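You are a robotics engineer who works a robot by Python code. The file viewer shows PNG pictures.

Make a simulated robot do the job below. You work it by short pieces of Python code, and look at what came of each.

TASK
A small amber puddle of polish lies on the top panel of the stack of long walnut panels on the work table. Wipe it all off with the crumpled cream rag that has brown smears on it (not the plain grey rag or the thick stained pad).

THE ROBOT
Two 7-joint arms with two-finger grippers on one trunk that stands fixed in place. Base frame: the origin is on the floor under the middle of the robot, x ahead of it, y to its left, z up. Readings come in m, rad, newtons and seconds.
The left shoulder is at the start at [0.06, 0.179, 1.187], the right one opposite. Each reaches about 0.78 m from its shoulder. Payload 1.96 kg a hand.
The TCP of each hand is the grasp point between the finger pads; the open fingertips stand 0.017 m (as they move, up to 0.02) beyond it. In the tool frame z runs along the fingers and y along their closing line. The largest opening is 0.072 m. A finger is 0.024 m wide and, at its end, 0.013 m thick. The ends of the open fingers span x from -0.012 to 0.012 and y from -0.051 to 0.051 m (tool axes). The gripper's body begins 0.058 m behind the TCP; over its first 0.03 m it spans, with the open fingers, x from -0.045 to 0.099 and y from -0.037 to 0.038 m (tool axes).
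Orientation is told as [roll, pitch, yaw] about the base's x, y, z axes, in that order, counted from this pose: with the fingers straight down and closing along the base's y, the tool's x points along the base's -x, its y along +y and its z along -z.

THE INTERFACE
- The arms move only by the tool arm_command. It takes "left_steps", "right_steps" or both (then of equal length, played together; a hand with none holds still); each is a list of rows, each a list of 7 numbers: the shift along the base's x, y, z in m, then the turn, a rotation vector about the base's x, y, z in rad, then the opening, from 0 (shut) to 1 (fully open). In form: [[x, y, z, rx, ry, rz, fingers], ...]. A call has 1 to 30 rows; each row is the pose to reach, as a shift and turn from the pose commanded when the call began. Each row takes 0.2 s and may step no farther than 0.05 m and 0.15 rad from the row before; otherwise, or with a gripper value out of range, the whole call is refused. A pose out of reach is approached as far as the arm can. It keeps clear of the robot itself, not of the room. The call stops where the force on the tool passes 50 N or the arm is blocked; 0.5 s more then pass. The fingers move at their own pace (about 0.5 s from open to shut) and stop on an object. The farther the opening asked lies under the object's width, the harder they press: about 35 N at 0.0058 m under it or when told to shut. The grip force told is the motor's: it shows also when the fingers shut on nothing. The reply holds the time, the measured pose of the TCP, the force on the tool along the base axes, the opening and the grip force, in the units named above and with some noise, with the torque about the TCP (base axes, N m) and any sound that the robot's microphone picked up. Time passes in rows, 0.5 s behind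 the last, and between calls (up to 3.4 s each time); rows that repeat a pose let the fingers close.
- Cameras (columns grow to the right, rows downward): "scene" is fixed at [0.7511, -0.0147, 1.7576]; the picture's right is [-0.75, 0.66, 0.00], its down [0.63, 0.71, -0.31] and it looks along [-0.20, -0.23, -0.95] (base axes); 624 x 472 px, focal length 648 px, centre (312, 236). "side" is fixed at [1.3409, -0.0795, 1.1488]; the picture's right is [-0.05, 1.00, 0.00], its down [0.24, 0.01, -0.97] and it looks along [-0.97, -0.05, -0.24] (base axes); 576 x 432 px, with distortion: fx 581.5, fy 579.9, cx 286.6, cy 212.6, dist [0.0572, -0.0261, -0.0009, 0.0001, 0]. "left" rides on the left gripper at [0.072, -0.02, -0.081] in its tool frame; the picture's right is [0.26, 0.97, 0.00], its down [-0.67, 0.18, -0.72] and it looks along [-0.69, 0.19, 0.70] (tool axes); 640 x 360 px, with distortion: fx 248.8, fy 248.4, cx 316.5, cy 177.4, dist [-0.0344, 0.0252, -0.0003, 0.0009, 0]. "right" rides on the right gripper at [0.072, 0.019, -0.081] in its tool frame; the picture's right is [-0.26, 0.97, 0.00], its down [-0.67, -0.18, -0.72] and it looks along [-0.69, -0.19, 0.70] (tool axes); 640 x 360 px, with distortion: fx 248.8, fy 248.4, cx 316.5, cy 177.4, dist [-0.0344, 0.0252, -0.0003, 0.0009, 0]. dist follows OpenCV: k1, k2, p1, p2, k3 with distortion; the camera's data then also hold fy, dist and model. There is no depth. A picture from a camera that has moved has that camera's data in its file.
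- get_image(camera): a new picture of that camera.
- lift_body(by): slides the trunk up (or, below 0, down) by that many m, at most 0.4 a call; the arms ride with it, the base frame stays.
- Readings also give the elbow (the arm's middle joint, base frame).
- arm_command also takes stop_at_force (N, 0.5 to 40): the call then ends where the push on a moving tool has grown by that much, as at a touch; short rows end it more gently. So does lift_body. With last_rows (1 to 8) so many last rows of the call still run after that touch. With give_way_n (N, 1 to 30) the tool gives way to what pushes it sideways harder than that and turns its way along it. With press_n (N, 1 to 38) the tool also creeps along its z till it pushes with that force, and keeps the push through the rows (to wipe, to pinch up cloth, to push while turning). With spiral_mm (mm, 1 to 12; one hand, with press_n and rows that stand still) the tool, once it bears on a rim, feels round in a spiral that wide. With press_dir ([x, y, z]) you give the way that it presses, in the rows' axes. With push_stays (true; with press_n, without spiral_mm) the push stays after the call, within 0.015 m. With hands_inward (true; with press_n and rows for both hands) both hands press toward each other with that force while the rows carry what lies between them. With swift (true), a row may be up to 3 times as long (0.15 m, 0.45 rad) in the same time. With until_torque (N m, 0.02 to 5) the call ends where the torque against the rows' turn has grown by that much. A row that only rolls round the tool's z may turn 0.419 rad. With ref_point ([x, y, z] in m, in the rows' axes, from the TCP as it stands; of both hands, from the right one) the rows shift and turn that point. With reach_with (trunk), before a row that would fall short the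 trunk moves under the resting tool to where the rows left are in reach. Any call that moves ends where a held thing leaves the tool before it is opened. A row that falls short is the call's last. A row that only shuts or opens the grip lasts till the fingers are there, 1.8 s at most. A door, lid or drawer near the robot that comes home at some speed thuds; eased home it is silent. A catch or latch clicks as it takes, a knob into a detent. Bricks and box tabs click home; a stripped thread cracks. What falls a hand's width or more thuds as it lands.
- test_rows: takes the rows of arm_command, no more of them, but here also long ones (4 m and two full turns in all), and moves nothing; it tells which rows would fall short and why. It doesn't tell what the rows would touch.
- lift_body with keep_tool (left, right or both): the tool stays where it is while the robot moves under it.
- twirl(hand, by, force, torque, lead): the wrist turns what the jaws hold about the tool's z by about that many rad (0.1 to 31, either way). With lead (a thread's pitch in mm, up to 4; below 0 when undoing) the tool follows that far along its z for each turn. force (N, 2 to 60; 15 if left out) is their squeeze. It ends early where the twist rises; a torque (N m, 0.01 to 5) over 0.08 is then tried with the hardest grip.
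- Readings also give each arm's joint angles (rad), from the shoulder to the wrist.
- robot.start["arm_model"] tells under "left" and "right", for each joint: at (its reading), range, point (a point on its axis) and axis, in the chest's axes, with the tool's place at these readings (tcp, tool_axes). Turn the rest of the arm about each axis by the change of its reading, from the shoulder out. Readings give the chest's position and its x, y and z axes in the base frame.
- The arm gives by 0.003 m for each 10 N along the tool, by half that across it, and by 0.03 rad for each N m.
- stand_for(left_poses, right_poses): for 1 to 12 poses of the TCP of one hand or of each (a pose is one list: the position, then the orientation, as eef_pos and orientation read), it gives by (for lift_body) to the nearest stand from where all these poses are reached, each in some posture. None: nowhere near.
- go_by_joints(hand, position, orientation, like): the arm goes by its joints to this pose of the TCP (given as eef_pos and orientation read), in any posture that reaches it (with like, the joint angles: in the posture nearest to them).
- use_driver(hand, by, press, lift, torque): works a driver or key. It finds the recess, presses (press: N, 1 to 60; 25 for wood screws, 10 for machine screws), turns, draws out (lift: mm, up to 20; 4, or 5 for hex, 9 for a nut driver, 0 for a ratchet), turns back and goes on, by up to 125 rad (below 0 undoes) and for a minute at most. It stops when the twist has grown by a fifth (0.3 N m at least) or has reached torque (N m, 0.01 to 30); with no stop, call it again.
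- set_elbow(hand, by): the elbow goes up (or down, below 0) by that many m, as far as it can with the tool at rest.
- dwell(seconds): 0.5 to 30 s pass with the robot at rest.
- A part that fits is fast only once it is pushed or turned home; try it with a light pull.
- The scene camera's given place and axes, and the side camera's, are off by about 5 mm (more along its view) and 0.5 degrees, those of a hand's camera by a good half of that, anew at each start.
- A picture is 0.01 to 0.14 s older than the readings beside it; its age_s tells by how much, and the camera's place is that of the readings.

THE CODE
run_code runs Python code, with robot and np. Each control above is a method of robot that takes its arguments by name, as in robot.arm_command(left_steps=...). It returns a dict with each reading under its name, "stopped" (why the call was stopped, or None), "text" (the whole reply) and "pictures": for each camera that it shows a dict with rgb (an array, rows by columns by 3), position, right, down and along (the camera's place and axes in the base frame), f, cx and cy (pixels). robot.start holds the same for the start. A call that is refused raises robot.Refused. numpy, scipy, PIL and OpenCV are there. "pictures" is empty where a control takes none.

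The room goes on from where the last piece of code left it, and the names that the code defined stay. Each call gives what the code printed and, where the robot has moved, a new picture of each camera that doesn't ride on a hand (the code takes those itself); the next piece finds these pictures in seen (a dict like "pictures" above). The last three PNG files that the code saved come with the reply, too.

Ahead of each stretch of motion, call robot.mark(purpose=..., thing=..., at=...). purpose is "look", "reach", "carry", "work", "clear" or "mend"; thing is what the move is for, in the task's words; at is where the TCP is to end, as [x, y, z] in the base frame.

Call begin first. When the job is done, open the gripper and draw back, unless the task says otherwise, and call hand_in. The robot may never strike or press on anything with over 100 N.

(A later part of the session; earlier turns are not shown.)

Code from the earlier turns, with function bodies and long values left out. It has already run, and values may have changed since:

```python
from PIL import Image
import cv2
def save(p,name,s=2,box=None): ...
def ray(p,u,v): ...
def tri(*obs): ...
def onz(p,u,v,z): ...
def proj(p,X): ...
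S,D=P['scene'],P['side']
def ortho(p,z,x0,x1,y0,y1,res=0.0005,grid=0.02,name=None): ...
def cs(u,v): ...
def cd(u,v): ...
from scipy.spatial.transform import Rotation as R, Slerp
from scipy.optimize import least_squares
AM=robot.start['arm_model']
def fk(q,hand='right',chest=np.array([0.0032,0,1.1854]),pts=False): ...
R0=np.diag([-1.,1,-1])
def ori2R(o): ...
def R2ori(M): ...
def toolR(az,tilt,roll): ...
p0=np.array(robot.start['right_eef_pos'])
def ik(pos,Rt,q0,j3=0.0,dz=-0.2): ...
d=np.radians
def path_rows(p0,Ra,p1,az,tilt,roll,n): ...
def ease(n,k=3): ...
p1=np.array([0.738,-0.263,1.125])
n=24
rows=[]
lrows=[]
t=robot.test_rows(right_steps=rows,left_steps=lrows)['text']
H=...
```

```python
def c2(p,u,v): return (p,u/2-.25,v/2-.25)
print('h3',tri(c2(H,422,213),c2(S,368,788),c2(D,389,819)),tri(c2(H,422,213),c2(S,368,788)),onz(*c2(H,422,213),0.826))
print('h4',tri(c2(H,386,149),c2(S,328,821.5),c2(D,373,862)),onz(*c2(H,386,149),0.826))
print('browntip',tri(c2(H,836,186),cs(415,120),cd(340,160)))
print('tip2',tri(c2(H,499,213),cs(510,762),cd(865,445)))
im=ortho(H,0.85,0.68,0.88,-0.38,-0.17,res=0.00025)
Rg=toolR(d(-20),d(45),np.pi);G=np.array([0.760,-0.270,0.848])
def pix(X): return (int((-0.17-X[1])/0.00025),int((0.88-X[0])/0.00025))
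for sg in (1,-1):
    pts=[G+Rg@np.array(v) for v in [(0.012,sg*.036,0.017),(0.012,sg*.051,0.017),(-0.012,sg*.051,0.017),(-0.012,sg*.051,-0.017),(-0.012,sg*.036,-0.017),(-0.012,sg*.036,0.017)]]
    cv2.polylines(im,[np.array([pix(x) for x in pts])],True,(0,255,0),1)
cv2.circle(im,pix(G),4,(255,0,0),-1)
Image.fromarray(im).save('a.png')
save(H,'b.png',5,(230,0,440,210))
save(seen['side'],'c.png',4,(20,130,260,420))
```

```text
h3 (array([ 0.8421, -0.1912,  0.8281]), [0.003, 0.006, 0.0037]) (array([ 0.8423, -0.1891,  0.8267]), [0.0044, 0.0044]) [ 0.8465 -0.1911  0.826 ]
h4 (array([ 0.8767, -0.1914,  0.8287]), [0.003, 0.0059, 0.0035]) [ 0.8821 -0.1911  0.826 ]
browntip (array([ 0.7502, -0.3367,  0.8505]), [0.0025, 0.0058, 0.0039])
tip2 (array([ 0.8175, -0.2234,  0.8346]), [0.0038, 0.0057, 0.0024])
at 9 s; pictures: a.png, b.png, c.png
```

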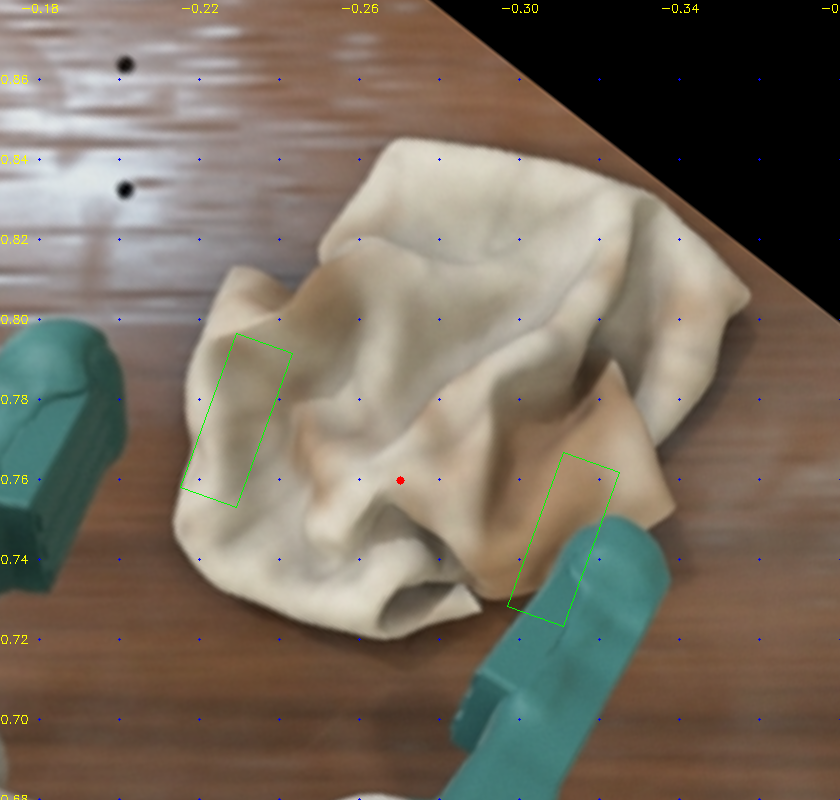

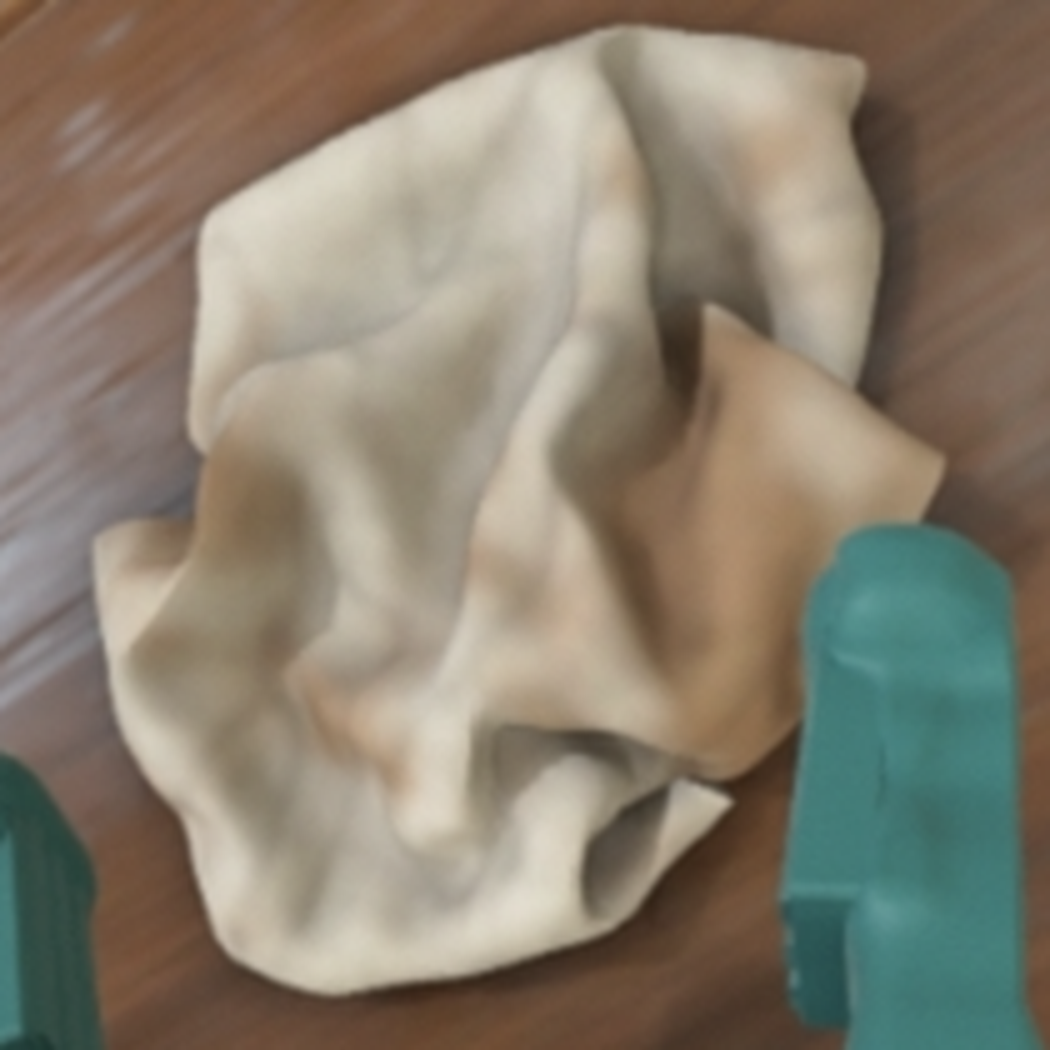

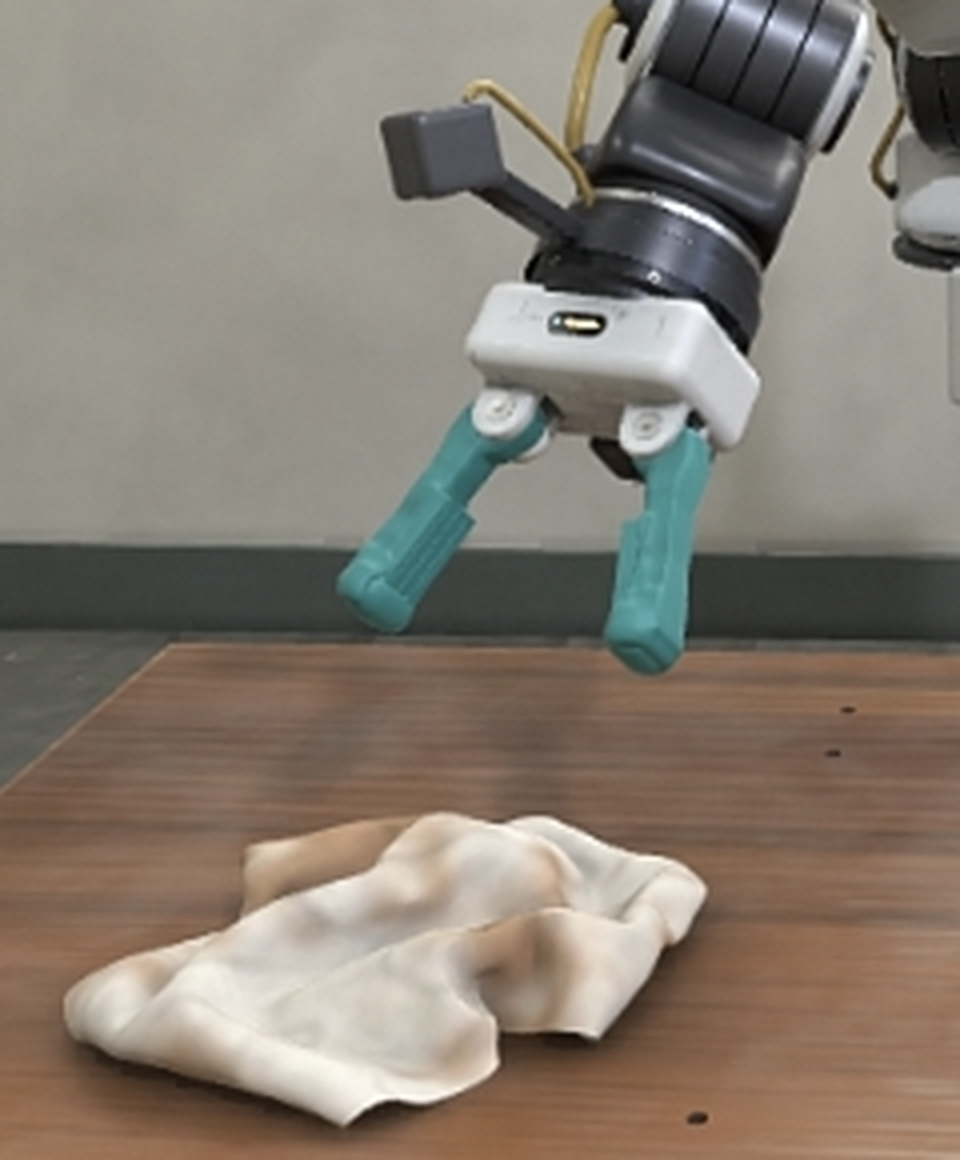

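```python
cur=np.array([0.738,-0.263,0.925]);G=np.array([0.760,-0.275,0.846])
way=[cur+(np.array([0.760,-0.275,0.885])-cur)*s for s in (0.33,0.67,1)]+[np.array([0.760,-0.275,z]) for z in np.linspace(0.880,0.846,9)]
rows=[[*(w-cur),0,0,0,1] for w in way]
t=robot.test_rows(right_steps=rows)['text'];print(t)
if 'every row' in t:
    robot.mark(purpose='reach',thing='crumpled cream rag with brown smears',at=G.tolist())
    r=robot.arm_command(right_steps=rows,stop_at_force=5);print(r['text'])
    H2=robot.get_image(camera='right')['pictures']['right'];save(H2,'h.png')
    save(robot.get_image(camera='side')['pictures']['side'],'c.png',4,(20,190,260,430))
```

```text
every row is in reach
t: 12.9
left_eef_pos: [0.3963, 0.2045, 0.861]
left_orientation: [0.0, -0.001, -0.001]
left_wrist_force: [0.4, 0.1, 0.8]
left_torque: [-0.02, 0.0, 0.03]
left_width: 0.0721
left_grasp_force: 0.0
left_joint angles: [0.044, 0.197, -0.037, 2.15, 0.01, 0.792, -0.086]
left_elbow: [0.1466, 0.1848, 1.2449]
right_eef_pos: [0.7597, -0.2751, 0.8473]
right_orientation: [-0.003, 0.787, 2.789]
right_wrist_force: [1.6, -0.9, 4.5]
right_torque: [-0.01, -0.03, -0.01]
right_width: 0.072
right_grasp_force: 0.0
right_joint angles: [0.182, 1.246, 0.276, 0.646, -0.73, 0.56, -2.501]
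right_elbow: [0.3227, -0.2141, 1.0418]
right joints allow a turn about the tool's z of: [6.109, -0.524]
trunk travel left (down, up): [-0.532, 0.458]
chest position: [0.001, -0.0013, 0.9864]
chest axes: [[1.0, 0.0, -0.0018], [0.0, 1.0, -0.0001], [0.0018, 0.0001, 1.0]]
at 13 s; pictures: scene, side, h.png, c.png
```

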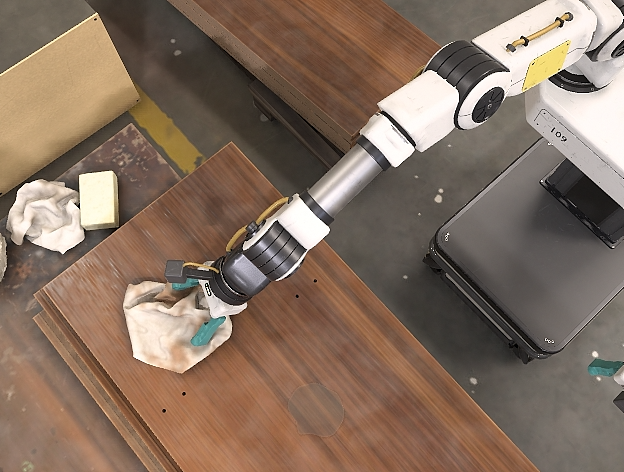

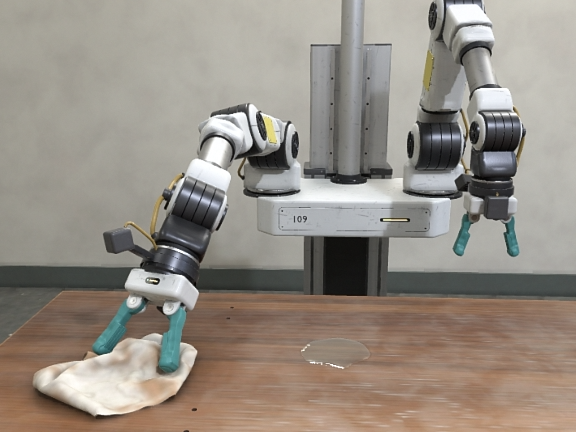

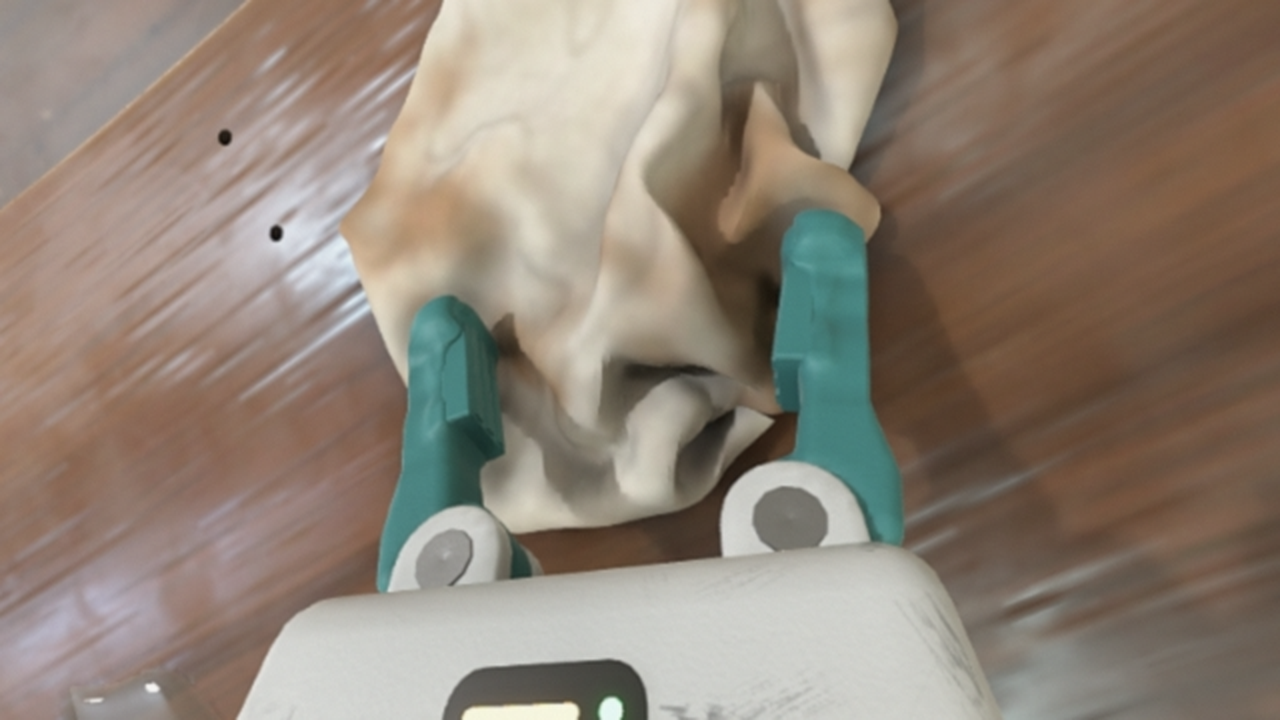

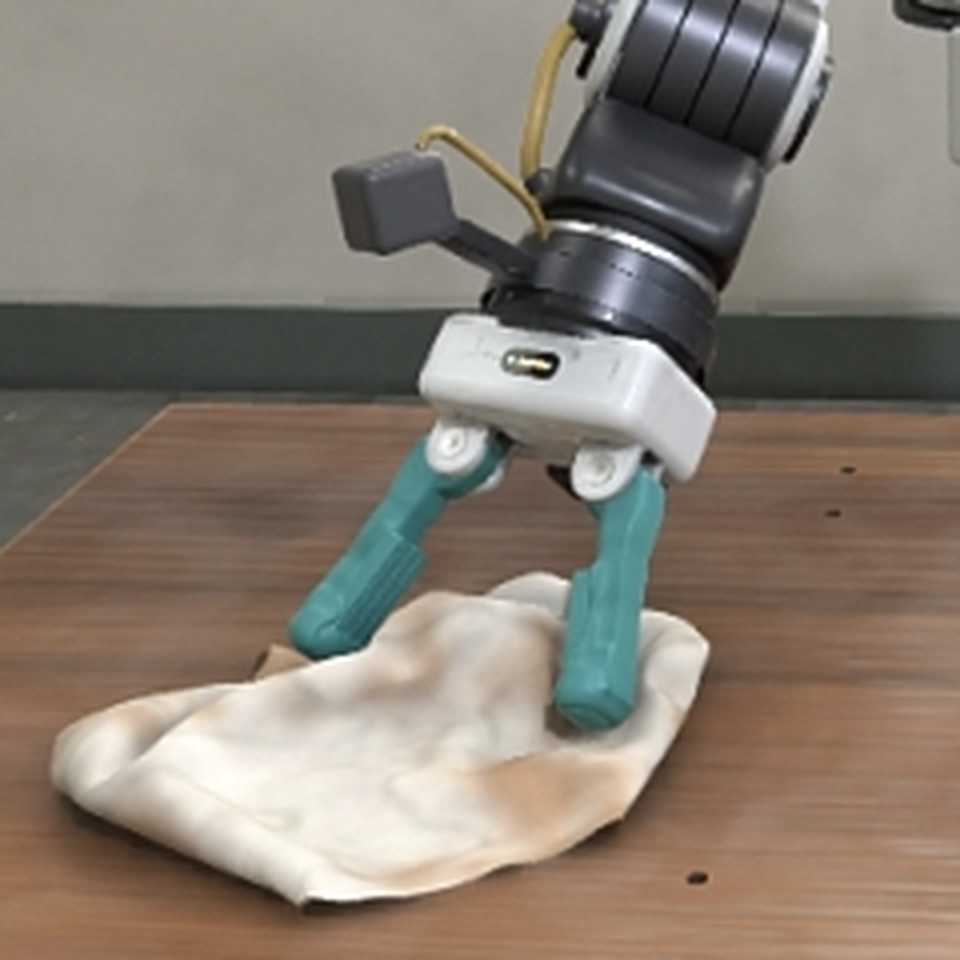

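```python
robot.mark(purpose='reach',thing='crumpled cream rag with brown smears',at=[0.760,-0.275,0.847])
rows=[[0,0,z,0,0,0,g] for z,g in [(0.0005,0.7),(0.001,0.4),(0.0015,0.15),(0.0015,0),(0.0015,0)]]
r=robot.arm_command(right_steps=rows);print(r['text'])
H2=robot.get_image(camera='right')['pictures']['right'];save(H2,'h.png')
save(robot.get_image(camera='side')['pictures']['side'],'c.png',4,(20,190,260,430))
```

```text
t: 24.8
left_eef_pos: [0.3966, 0.2045, 0.8609]
left_orientation: [0.0, 0.001, -0.001]
left_wrist_force: [-0.3, 0.2, 0.6]
left_mean force: [-0.36, -0.03, -0.3]
left_torque: [0.0, -0.01, 0.03]
left_width: 0.0721
left_grasp_force: 0.0
left_joint angles: [0.044, 0.199, -0.037, 2.15, 0.01, 0.792, -0.086]
left_elbow: [0.147, 0.185, 1.2442]
right_eef_pos: [0.7605, -0.2736, 0.8477]
right_orientation: [0.002, 0.781, 2.797]
right_wrist_force: [0.1, 0.0, 3.5]
right_mean force: [-0.33, -0.15, 4.47]
right_torque: [-0.01, -0.03, -0.01]
right_width: 0.0017
right_grasp_force: 22.8
right_joint angles: [0.182, 1.257, 0.286, 0.623, -0.724, 0.576, -2.522]
right_elbow: [0.3244, -0.2163, 1.0379]
right joints allow a turn about the tool's z of: [5.934, -0.524]
trunk travel left (down, up): [-0.532, 0.458]
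chest position: [0.0011, -0.0014, 0.9863]
chest axes: [[1.0, 0.0, -0.0019], [0.0, 1.0, -0.0001], [0.0019, 0.0001, 1.0]]
at 25 s; pictures: scene, side, h.png, c.png
```

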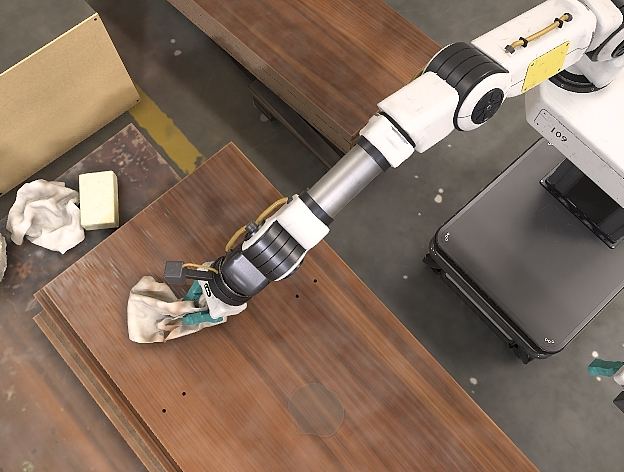

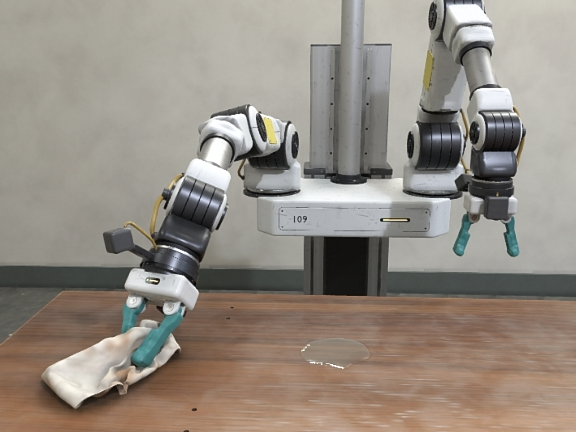

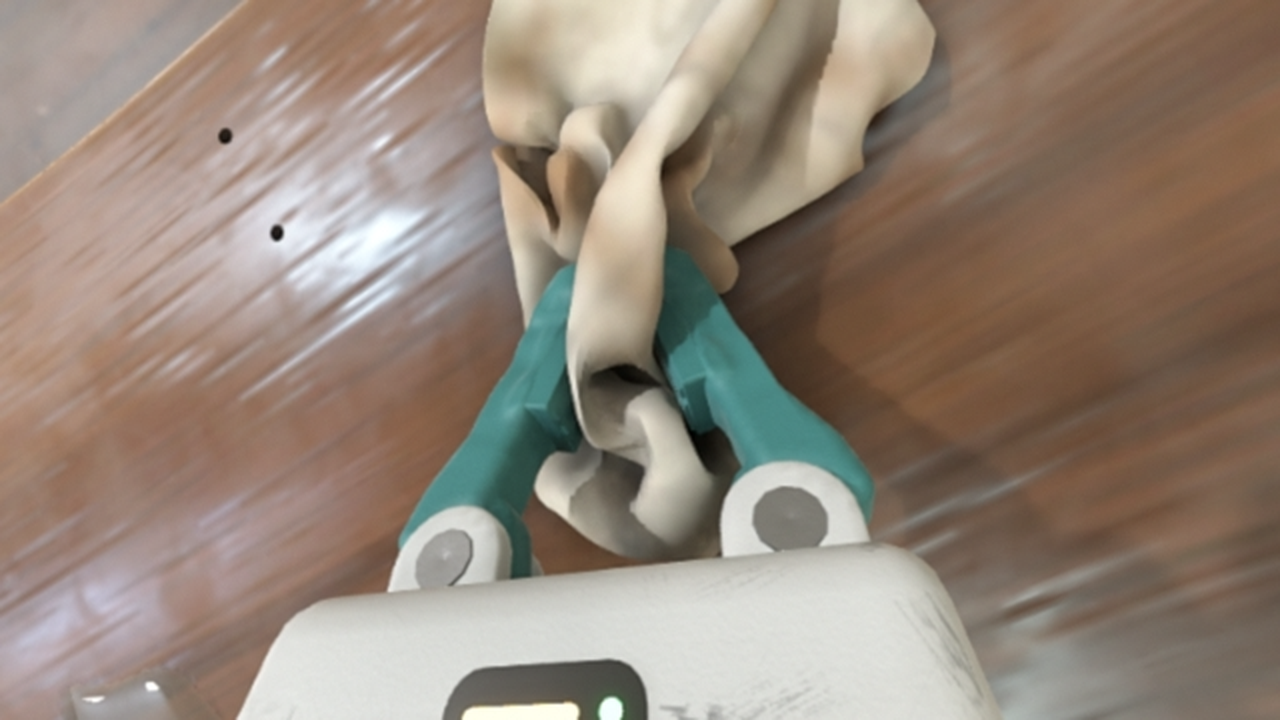

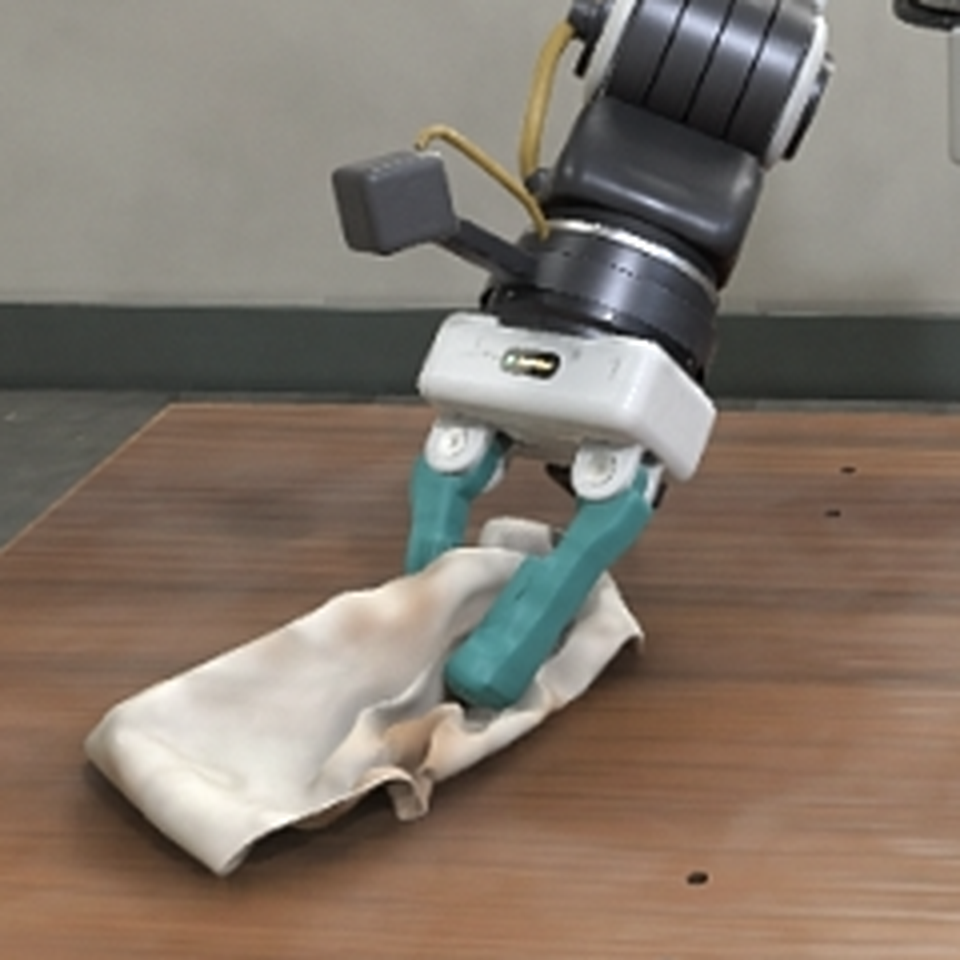

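```python
cur=np.array([0.760,-0.275,0.8475]);T=np.array([0.708,-0.130,0.853])
n=12;rows=[]
for i in range(1,n+1):
    u=i/n
    s=np.clip((u-0.06)/0.88,0,1);s=s*s*(3-2*s)
    p=(T-cur)*s;p[2]=(T-cur)[2]*u+0.028*np.sin(np.pi*u)**0.8 if i<n else (T-cur)[2]
    rows.append([*p,0,0,d(15)*s,0])
t=robot.test_rows(right_steps=rows)['text'];print(t)
if 'every row' in t:
    robot.mark(purpose='carry',thing='crumpled cream rag with brown smears',at=T.tolist())
    r=robot.arm_command(right_steps=rows);print(r['text'])
    H2=robot.get_image(camera='right')['pictures']['right'];save(H2,'h.png')
    save(robot.get_image(camera='side')['pictures']['side'],'c.png',4,(160,190,420,430))
    ortho(H2,0.829,0.62,0.84,-0.22,0.04,res=0.0003,name='a.png')
```

```text
every row is in reach
t: 32.3
left_eef_pos: [0.3968, 0.2046, 0.8607]
left_orientation: [0.0, 0.001, -0.001]
left_wrist_force: [-0.3, -0.4, -0.1]
left_torque: [0.02, -0.04, -0.01]
left_width: 0.0721
left_grasp_force: 0.1
left_joint angles: [0.044, 0.199, -0.037, 2.15, 0.01, 0.792, -0.086]
left_elbow: [0.147, 0.185, 1.2442]
right_eef_pos: [0.7061, -0.1304, 0.8543]
right_orientation: [0.004, 0.784, 3.06]
right_wrist_force: [-0.1, -0.1, 0.3]
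right_torque: [-0.01, 0.0, 0.04]
right_width: 0.0018
right_grasp_force: 23.7
right_joint angles: [-0.017, 0.906, 0.161, 1.239, -0.852, 0.312, -2.264]
right_elbow: [0.2901, -0.1685, 1.1244]
right joints allow a turn about the tool's z of: [6.283, -0.873]
trunk travel left (down, up): [-0.532, 0.458]
chest position: [0.0014, -0.0012, 0.9863]
chest axes: [[1.0, 0.0, -0.0022], [0.0, 1.0, -0.0002], [0.0022, 0.0002, 1.0]]
at 33 s; pictures: scene, side, h.png, c.png, a.png
```

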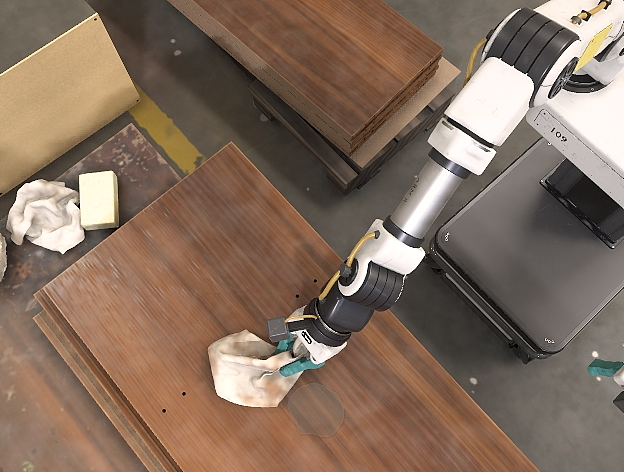

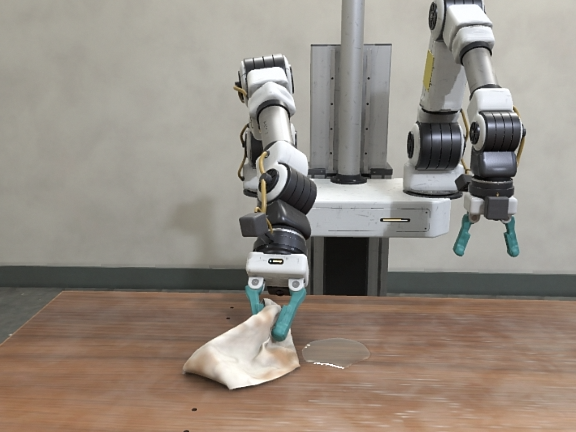

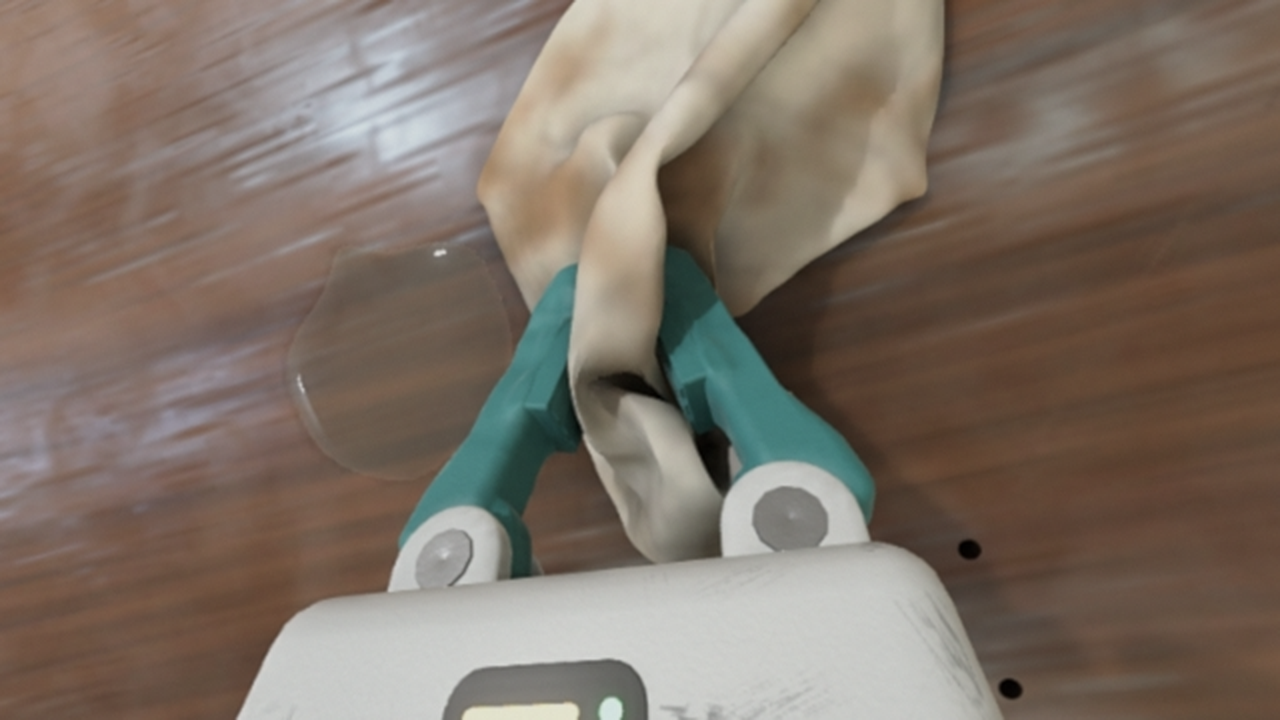

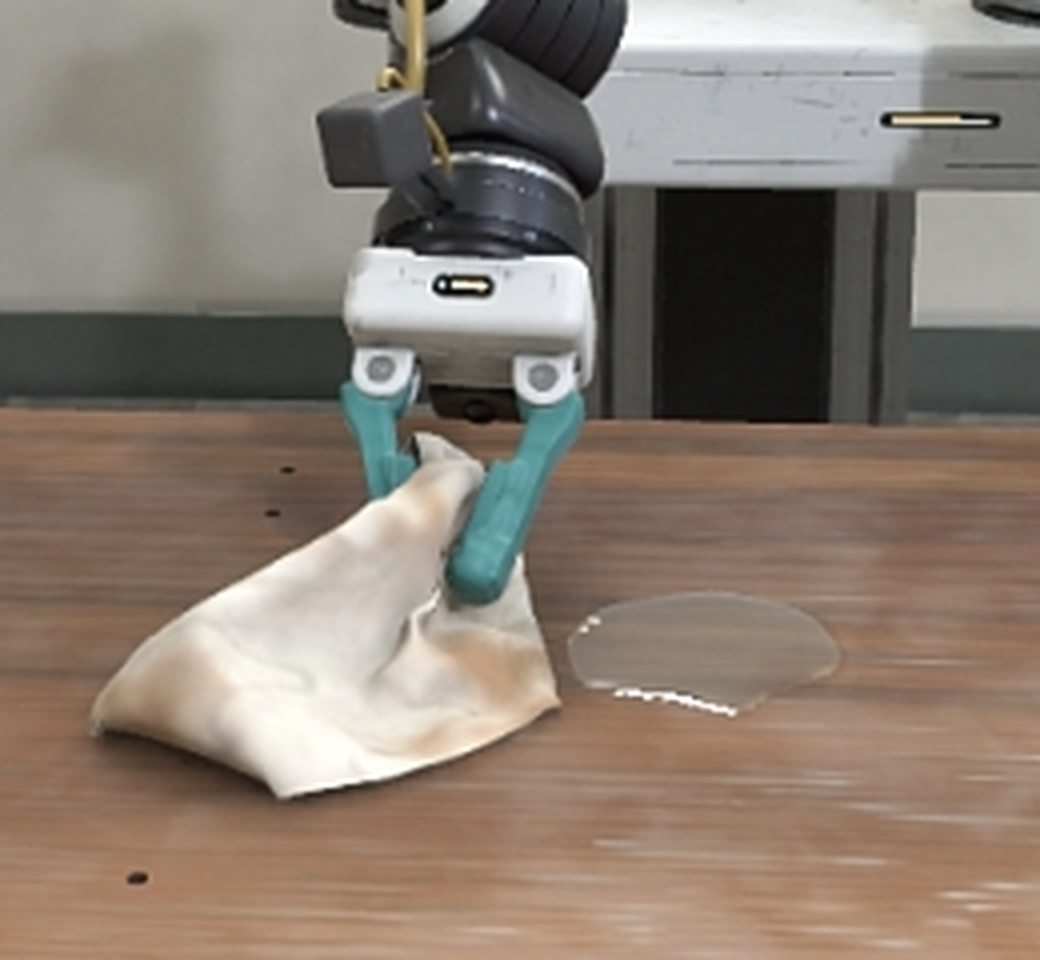

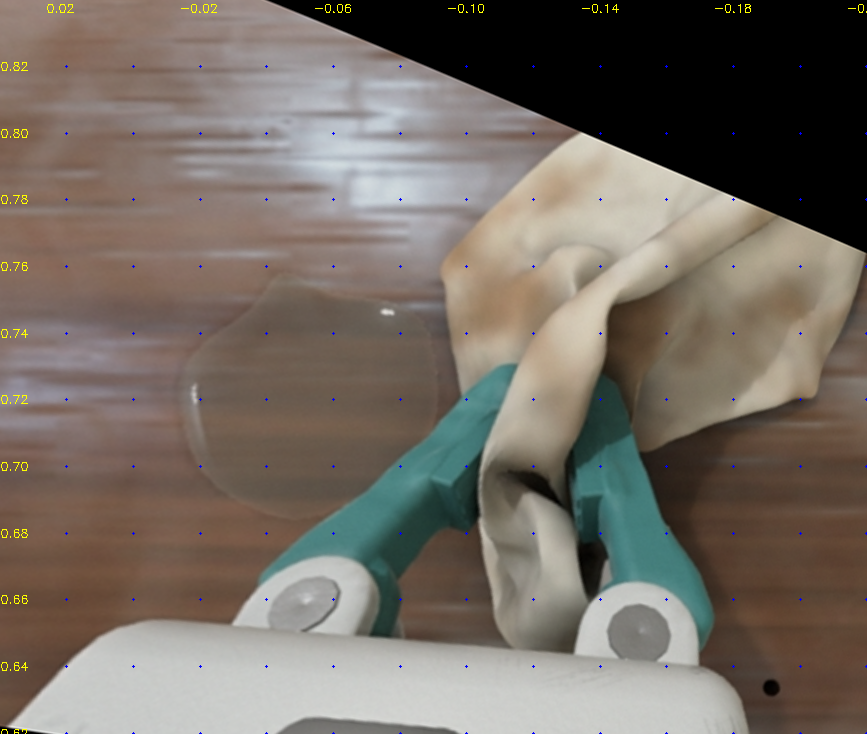

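```python
from scipy.interpolate import splprep, splev
def resample(pts,n,ease_k=2):
    pts=np.array(pts,float)
    for _ in range(3):
        q=[pts[0]]
        for a,b in zip(pts[:-1],pts[1:]): q+= [0.75*a+0.25*b,0.25*a+0.75*b]
        pts=np.array(q+[pts[-1]])
    L=np.r_[0,np.cumsum(np.linalg.norm(np.diff(pts,axis=0),axis=1))]
    s=ease(n,ease_k)*L[-1]
    return np.stack([np.interp(s,L,pts[:,k]) for k in range(pts.shape[1])],1),L[-1]
cur=np.array([0.708,-0.130])
W,L=resample([cur,(0.690,-0.118),(0.688,-0.09),(0.688,-0.02),(0.690,0.004),(0.722,0.004),(0.724,-0.02),(0.724,-0.10),(0.720,-0.132)],29)
rows=[[0,0,-0.005,0,0,0,0]]+[[*(w-cur),-0.0055,0,0,0,0] for w in W]
t=robot.test_rows(right_steps=rows)['text'];print(t,L)
if 'every row' in t:
    robot.mark(purpose='work',thing='amber puddle of polish',at=[0.720,-0.132,0.847])
    r=robot.arm_command(right_steps=rows,press_n=5,press_dir=[0,0,-1]);print(r['text'])
    H2=robot.get_image(camera='right')['pictures']['right'];save(H2,'h.png')
    save(robot.get_image(camera='side')['pictures']['side'],'c.png',4,(180,230,440,430))
    ortho(robot.get_image(camera='scene')['pictures']['scene'],0.826,0.62,0.84,-0.22,0.06,res=0.0003,name='a.png')
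```

```text
every row is in reach 0.3011010740969291
t: 42.9
left_eef_pos: [0.3967, 0.2048, 0.8607]
left_orientation: [0.0, 0.001, -0.001]
left_wrist_force: [1.2, 0.3, 0.0]
left_torque: [-0.02, -0.03, 0.01]
left_width: 0.0721
left_grasp_force: 0.2
left_joint angles: [0.044, 0.199, -0.037, 2.149, 0.01, 0.792, -0.086]
left_elbow: [0.147, 0.185, 1.2442]
right_eef_pos: [0.7177, -0.1302, 0.8461]
right_orientation: [0.003, 0.788, 3.06]
right_wrist_force: [0.2, 1.4, 4.7]
right_torque: [0.06, -0.02, -0.03]
right_width: 0.0018
right_grasp_force: 23.9
right_joint angles: [-0.01, 0.969, 0.175, 1.15, -0.819, 0.33, -2.318]
right_elbow: [0.3004, -0.1702, 1.1131]
right joints allow a turn about the tool's z of: [6.283, -0.873]
trunk travel left (down, up): [-0.532, 0.458]
chest position: [0.0022, 0.0003, 0.9857]
chest axes: [[1.0, 0.0, -0.0018], [0.0, 1.0, -0.0005], [0.0018, 0.0005, 1.0]]
at 44 s; pictures: scene, side, h.png, c.png, a.png
```

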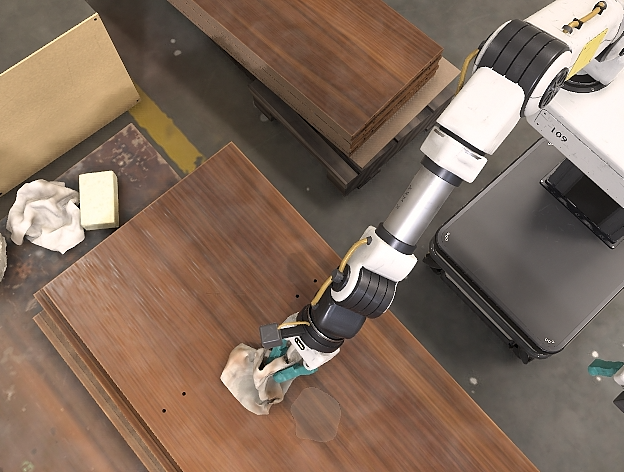

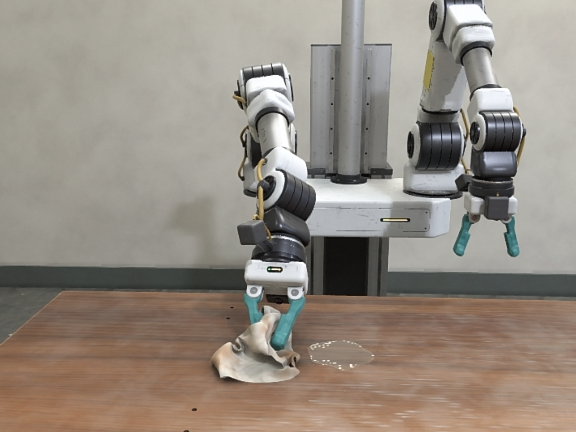

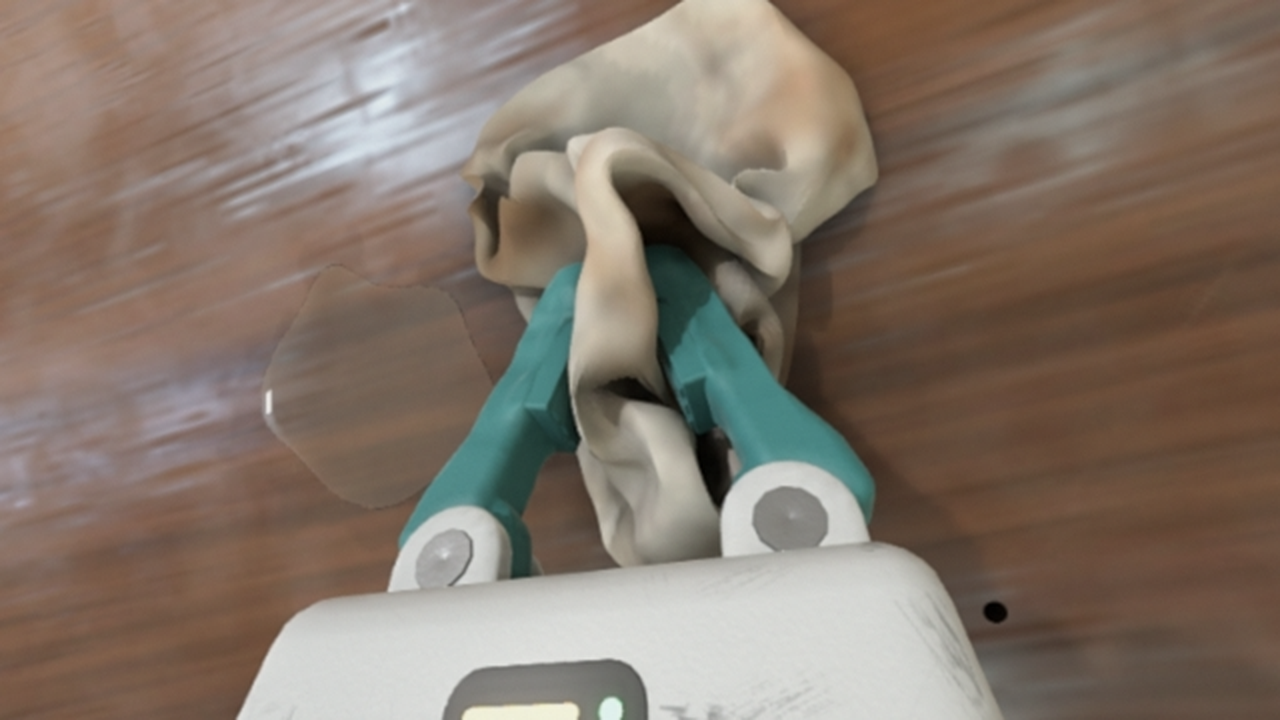

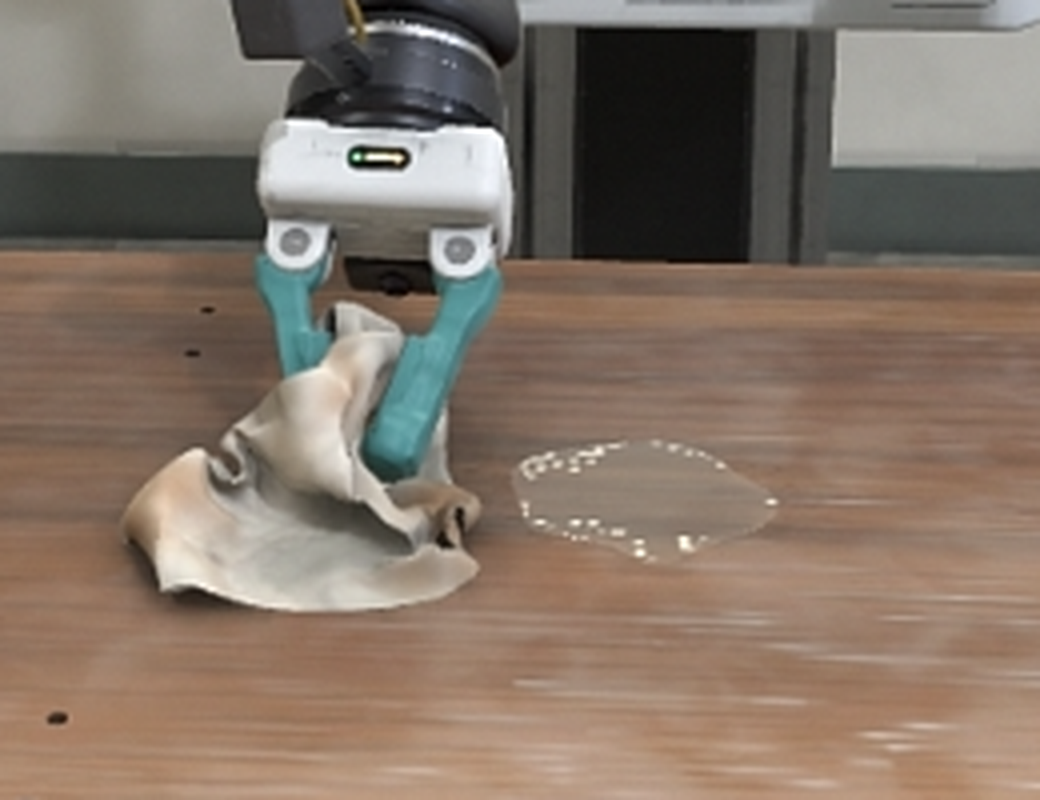

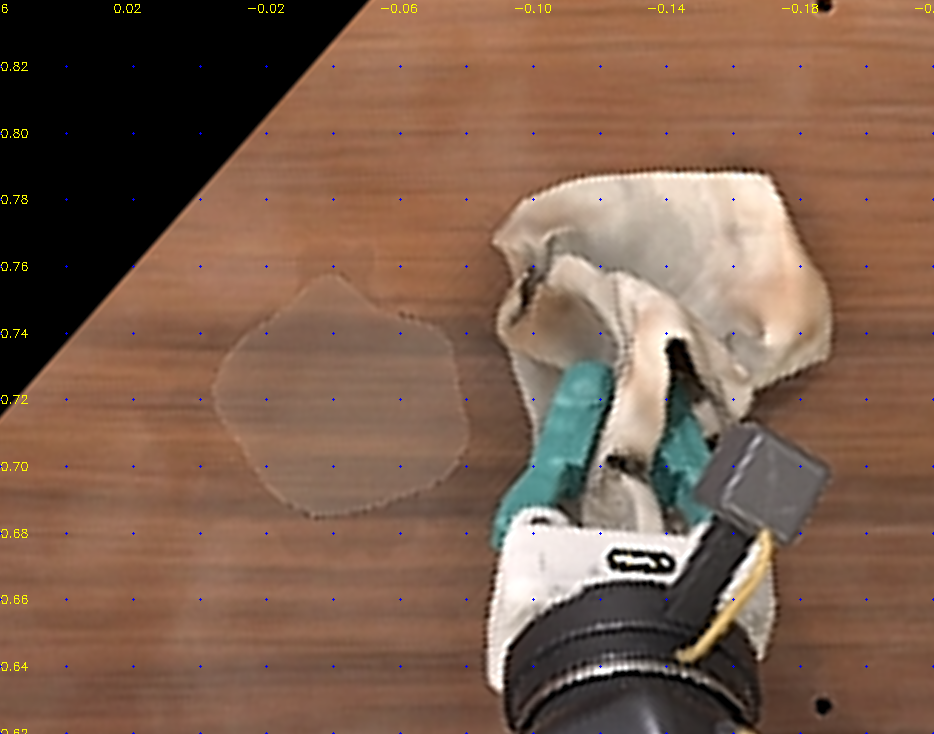

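```python
def wipe(pts,n,press,end_note=None):
    global cur,r
    W,L=resample([cur]+list(pts),n)
    print('len',L,'speed',L/n/0.2)
    chunks=[W[i:i+30] for i in range(0,n,30)]
    for ch in chunks:
        t=robot.test_rows(right_steps=[[*(w-cur),0,0,0,0,0] for w in ch])['text']
        if 'every row' not in t: print(t);return
    robot.mark(purpose='work',thing='amber puddle of polish',at=[float(W[-1][0]),float(W[-1][1]),0.846])
    for ch in chunks:
        r=robot.arm_command(right_steps=[[*(w-cur),0,0,0,0,0] for w in ch],press_n=press,press_dir=[0,0,-1])
        print(r['stopped'],r['t'],ch[-1],r['right_eef_pos'],r['right_wrist_force'],r['right_width'],r['right_grasp_force'])
        cur=ch[-1].copy()
        if r['stopped']: print(r['text']);break
def look():
    global H2,S2,D2
    H2=robot.get_image(camera='right')['pictures']['right'];save(H2,'h.png')
    D2=robot.get_image(camera='side')['pictures']['side'];save(D2,'c.png',4,(180,230,440,430))
    S2=robot.get_image(camera='scene')['pictures']['scene'];ortho(S2,0.826,0.62,0.84,-0.22,0.06,res=0.0003,name='a.png')
cur=np.array([0.719,-0.131])
C=np.array([0.708,-0.043])
pts=[(0.712,-0.10)]
for a in np.arange(0.25,2.26*2*np.pi,0.5):
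    rad=0.026
    pts.append(C+rad*np.array([-np.sin(a+0.6),-np.cos(a+0.6)]))
    if a+0.6>1.8*2*np.pi: break
pts+=[(0.722,-0.09),(0.716,-0.135)]
wipe(pts,60,6)
look()
```

```text
len 0.4273382288080735 speed 0.035611519067339455
None 53.8 [ 0.70915734 -0.06817464] [0.7089, -0.0678, 0.8478] [2.0, -0.3, 6.6] 0.0018 23.8
None 60.3 [ 0.716 -0.135] [0.7154, -0.1339, 0.8482] [0.1, 1.4, 5.6] 0.0018 23.6
at 61 s; pictures: scene, side, h.png, c.png, a.png
```

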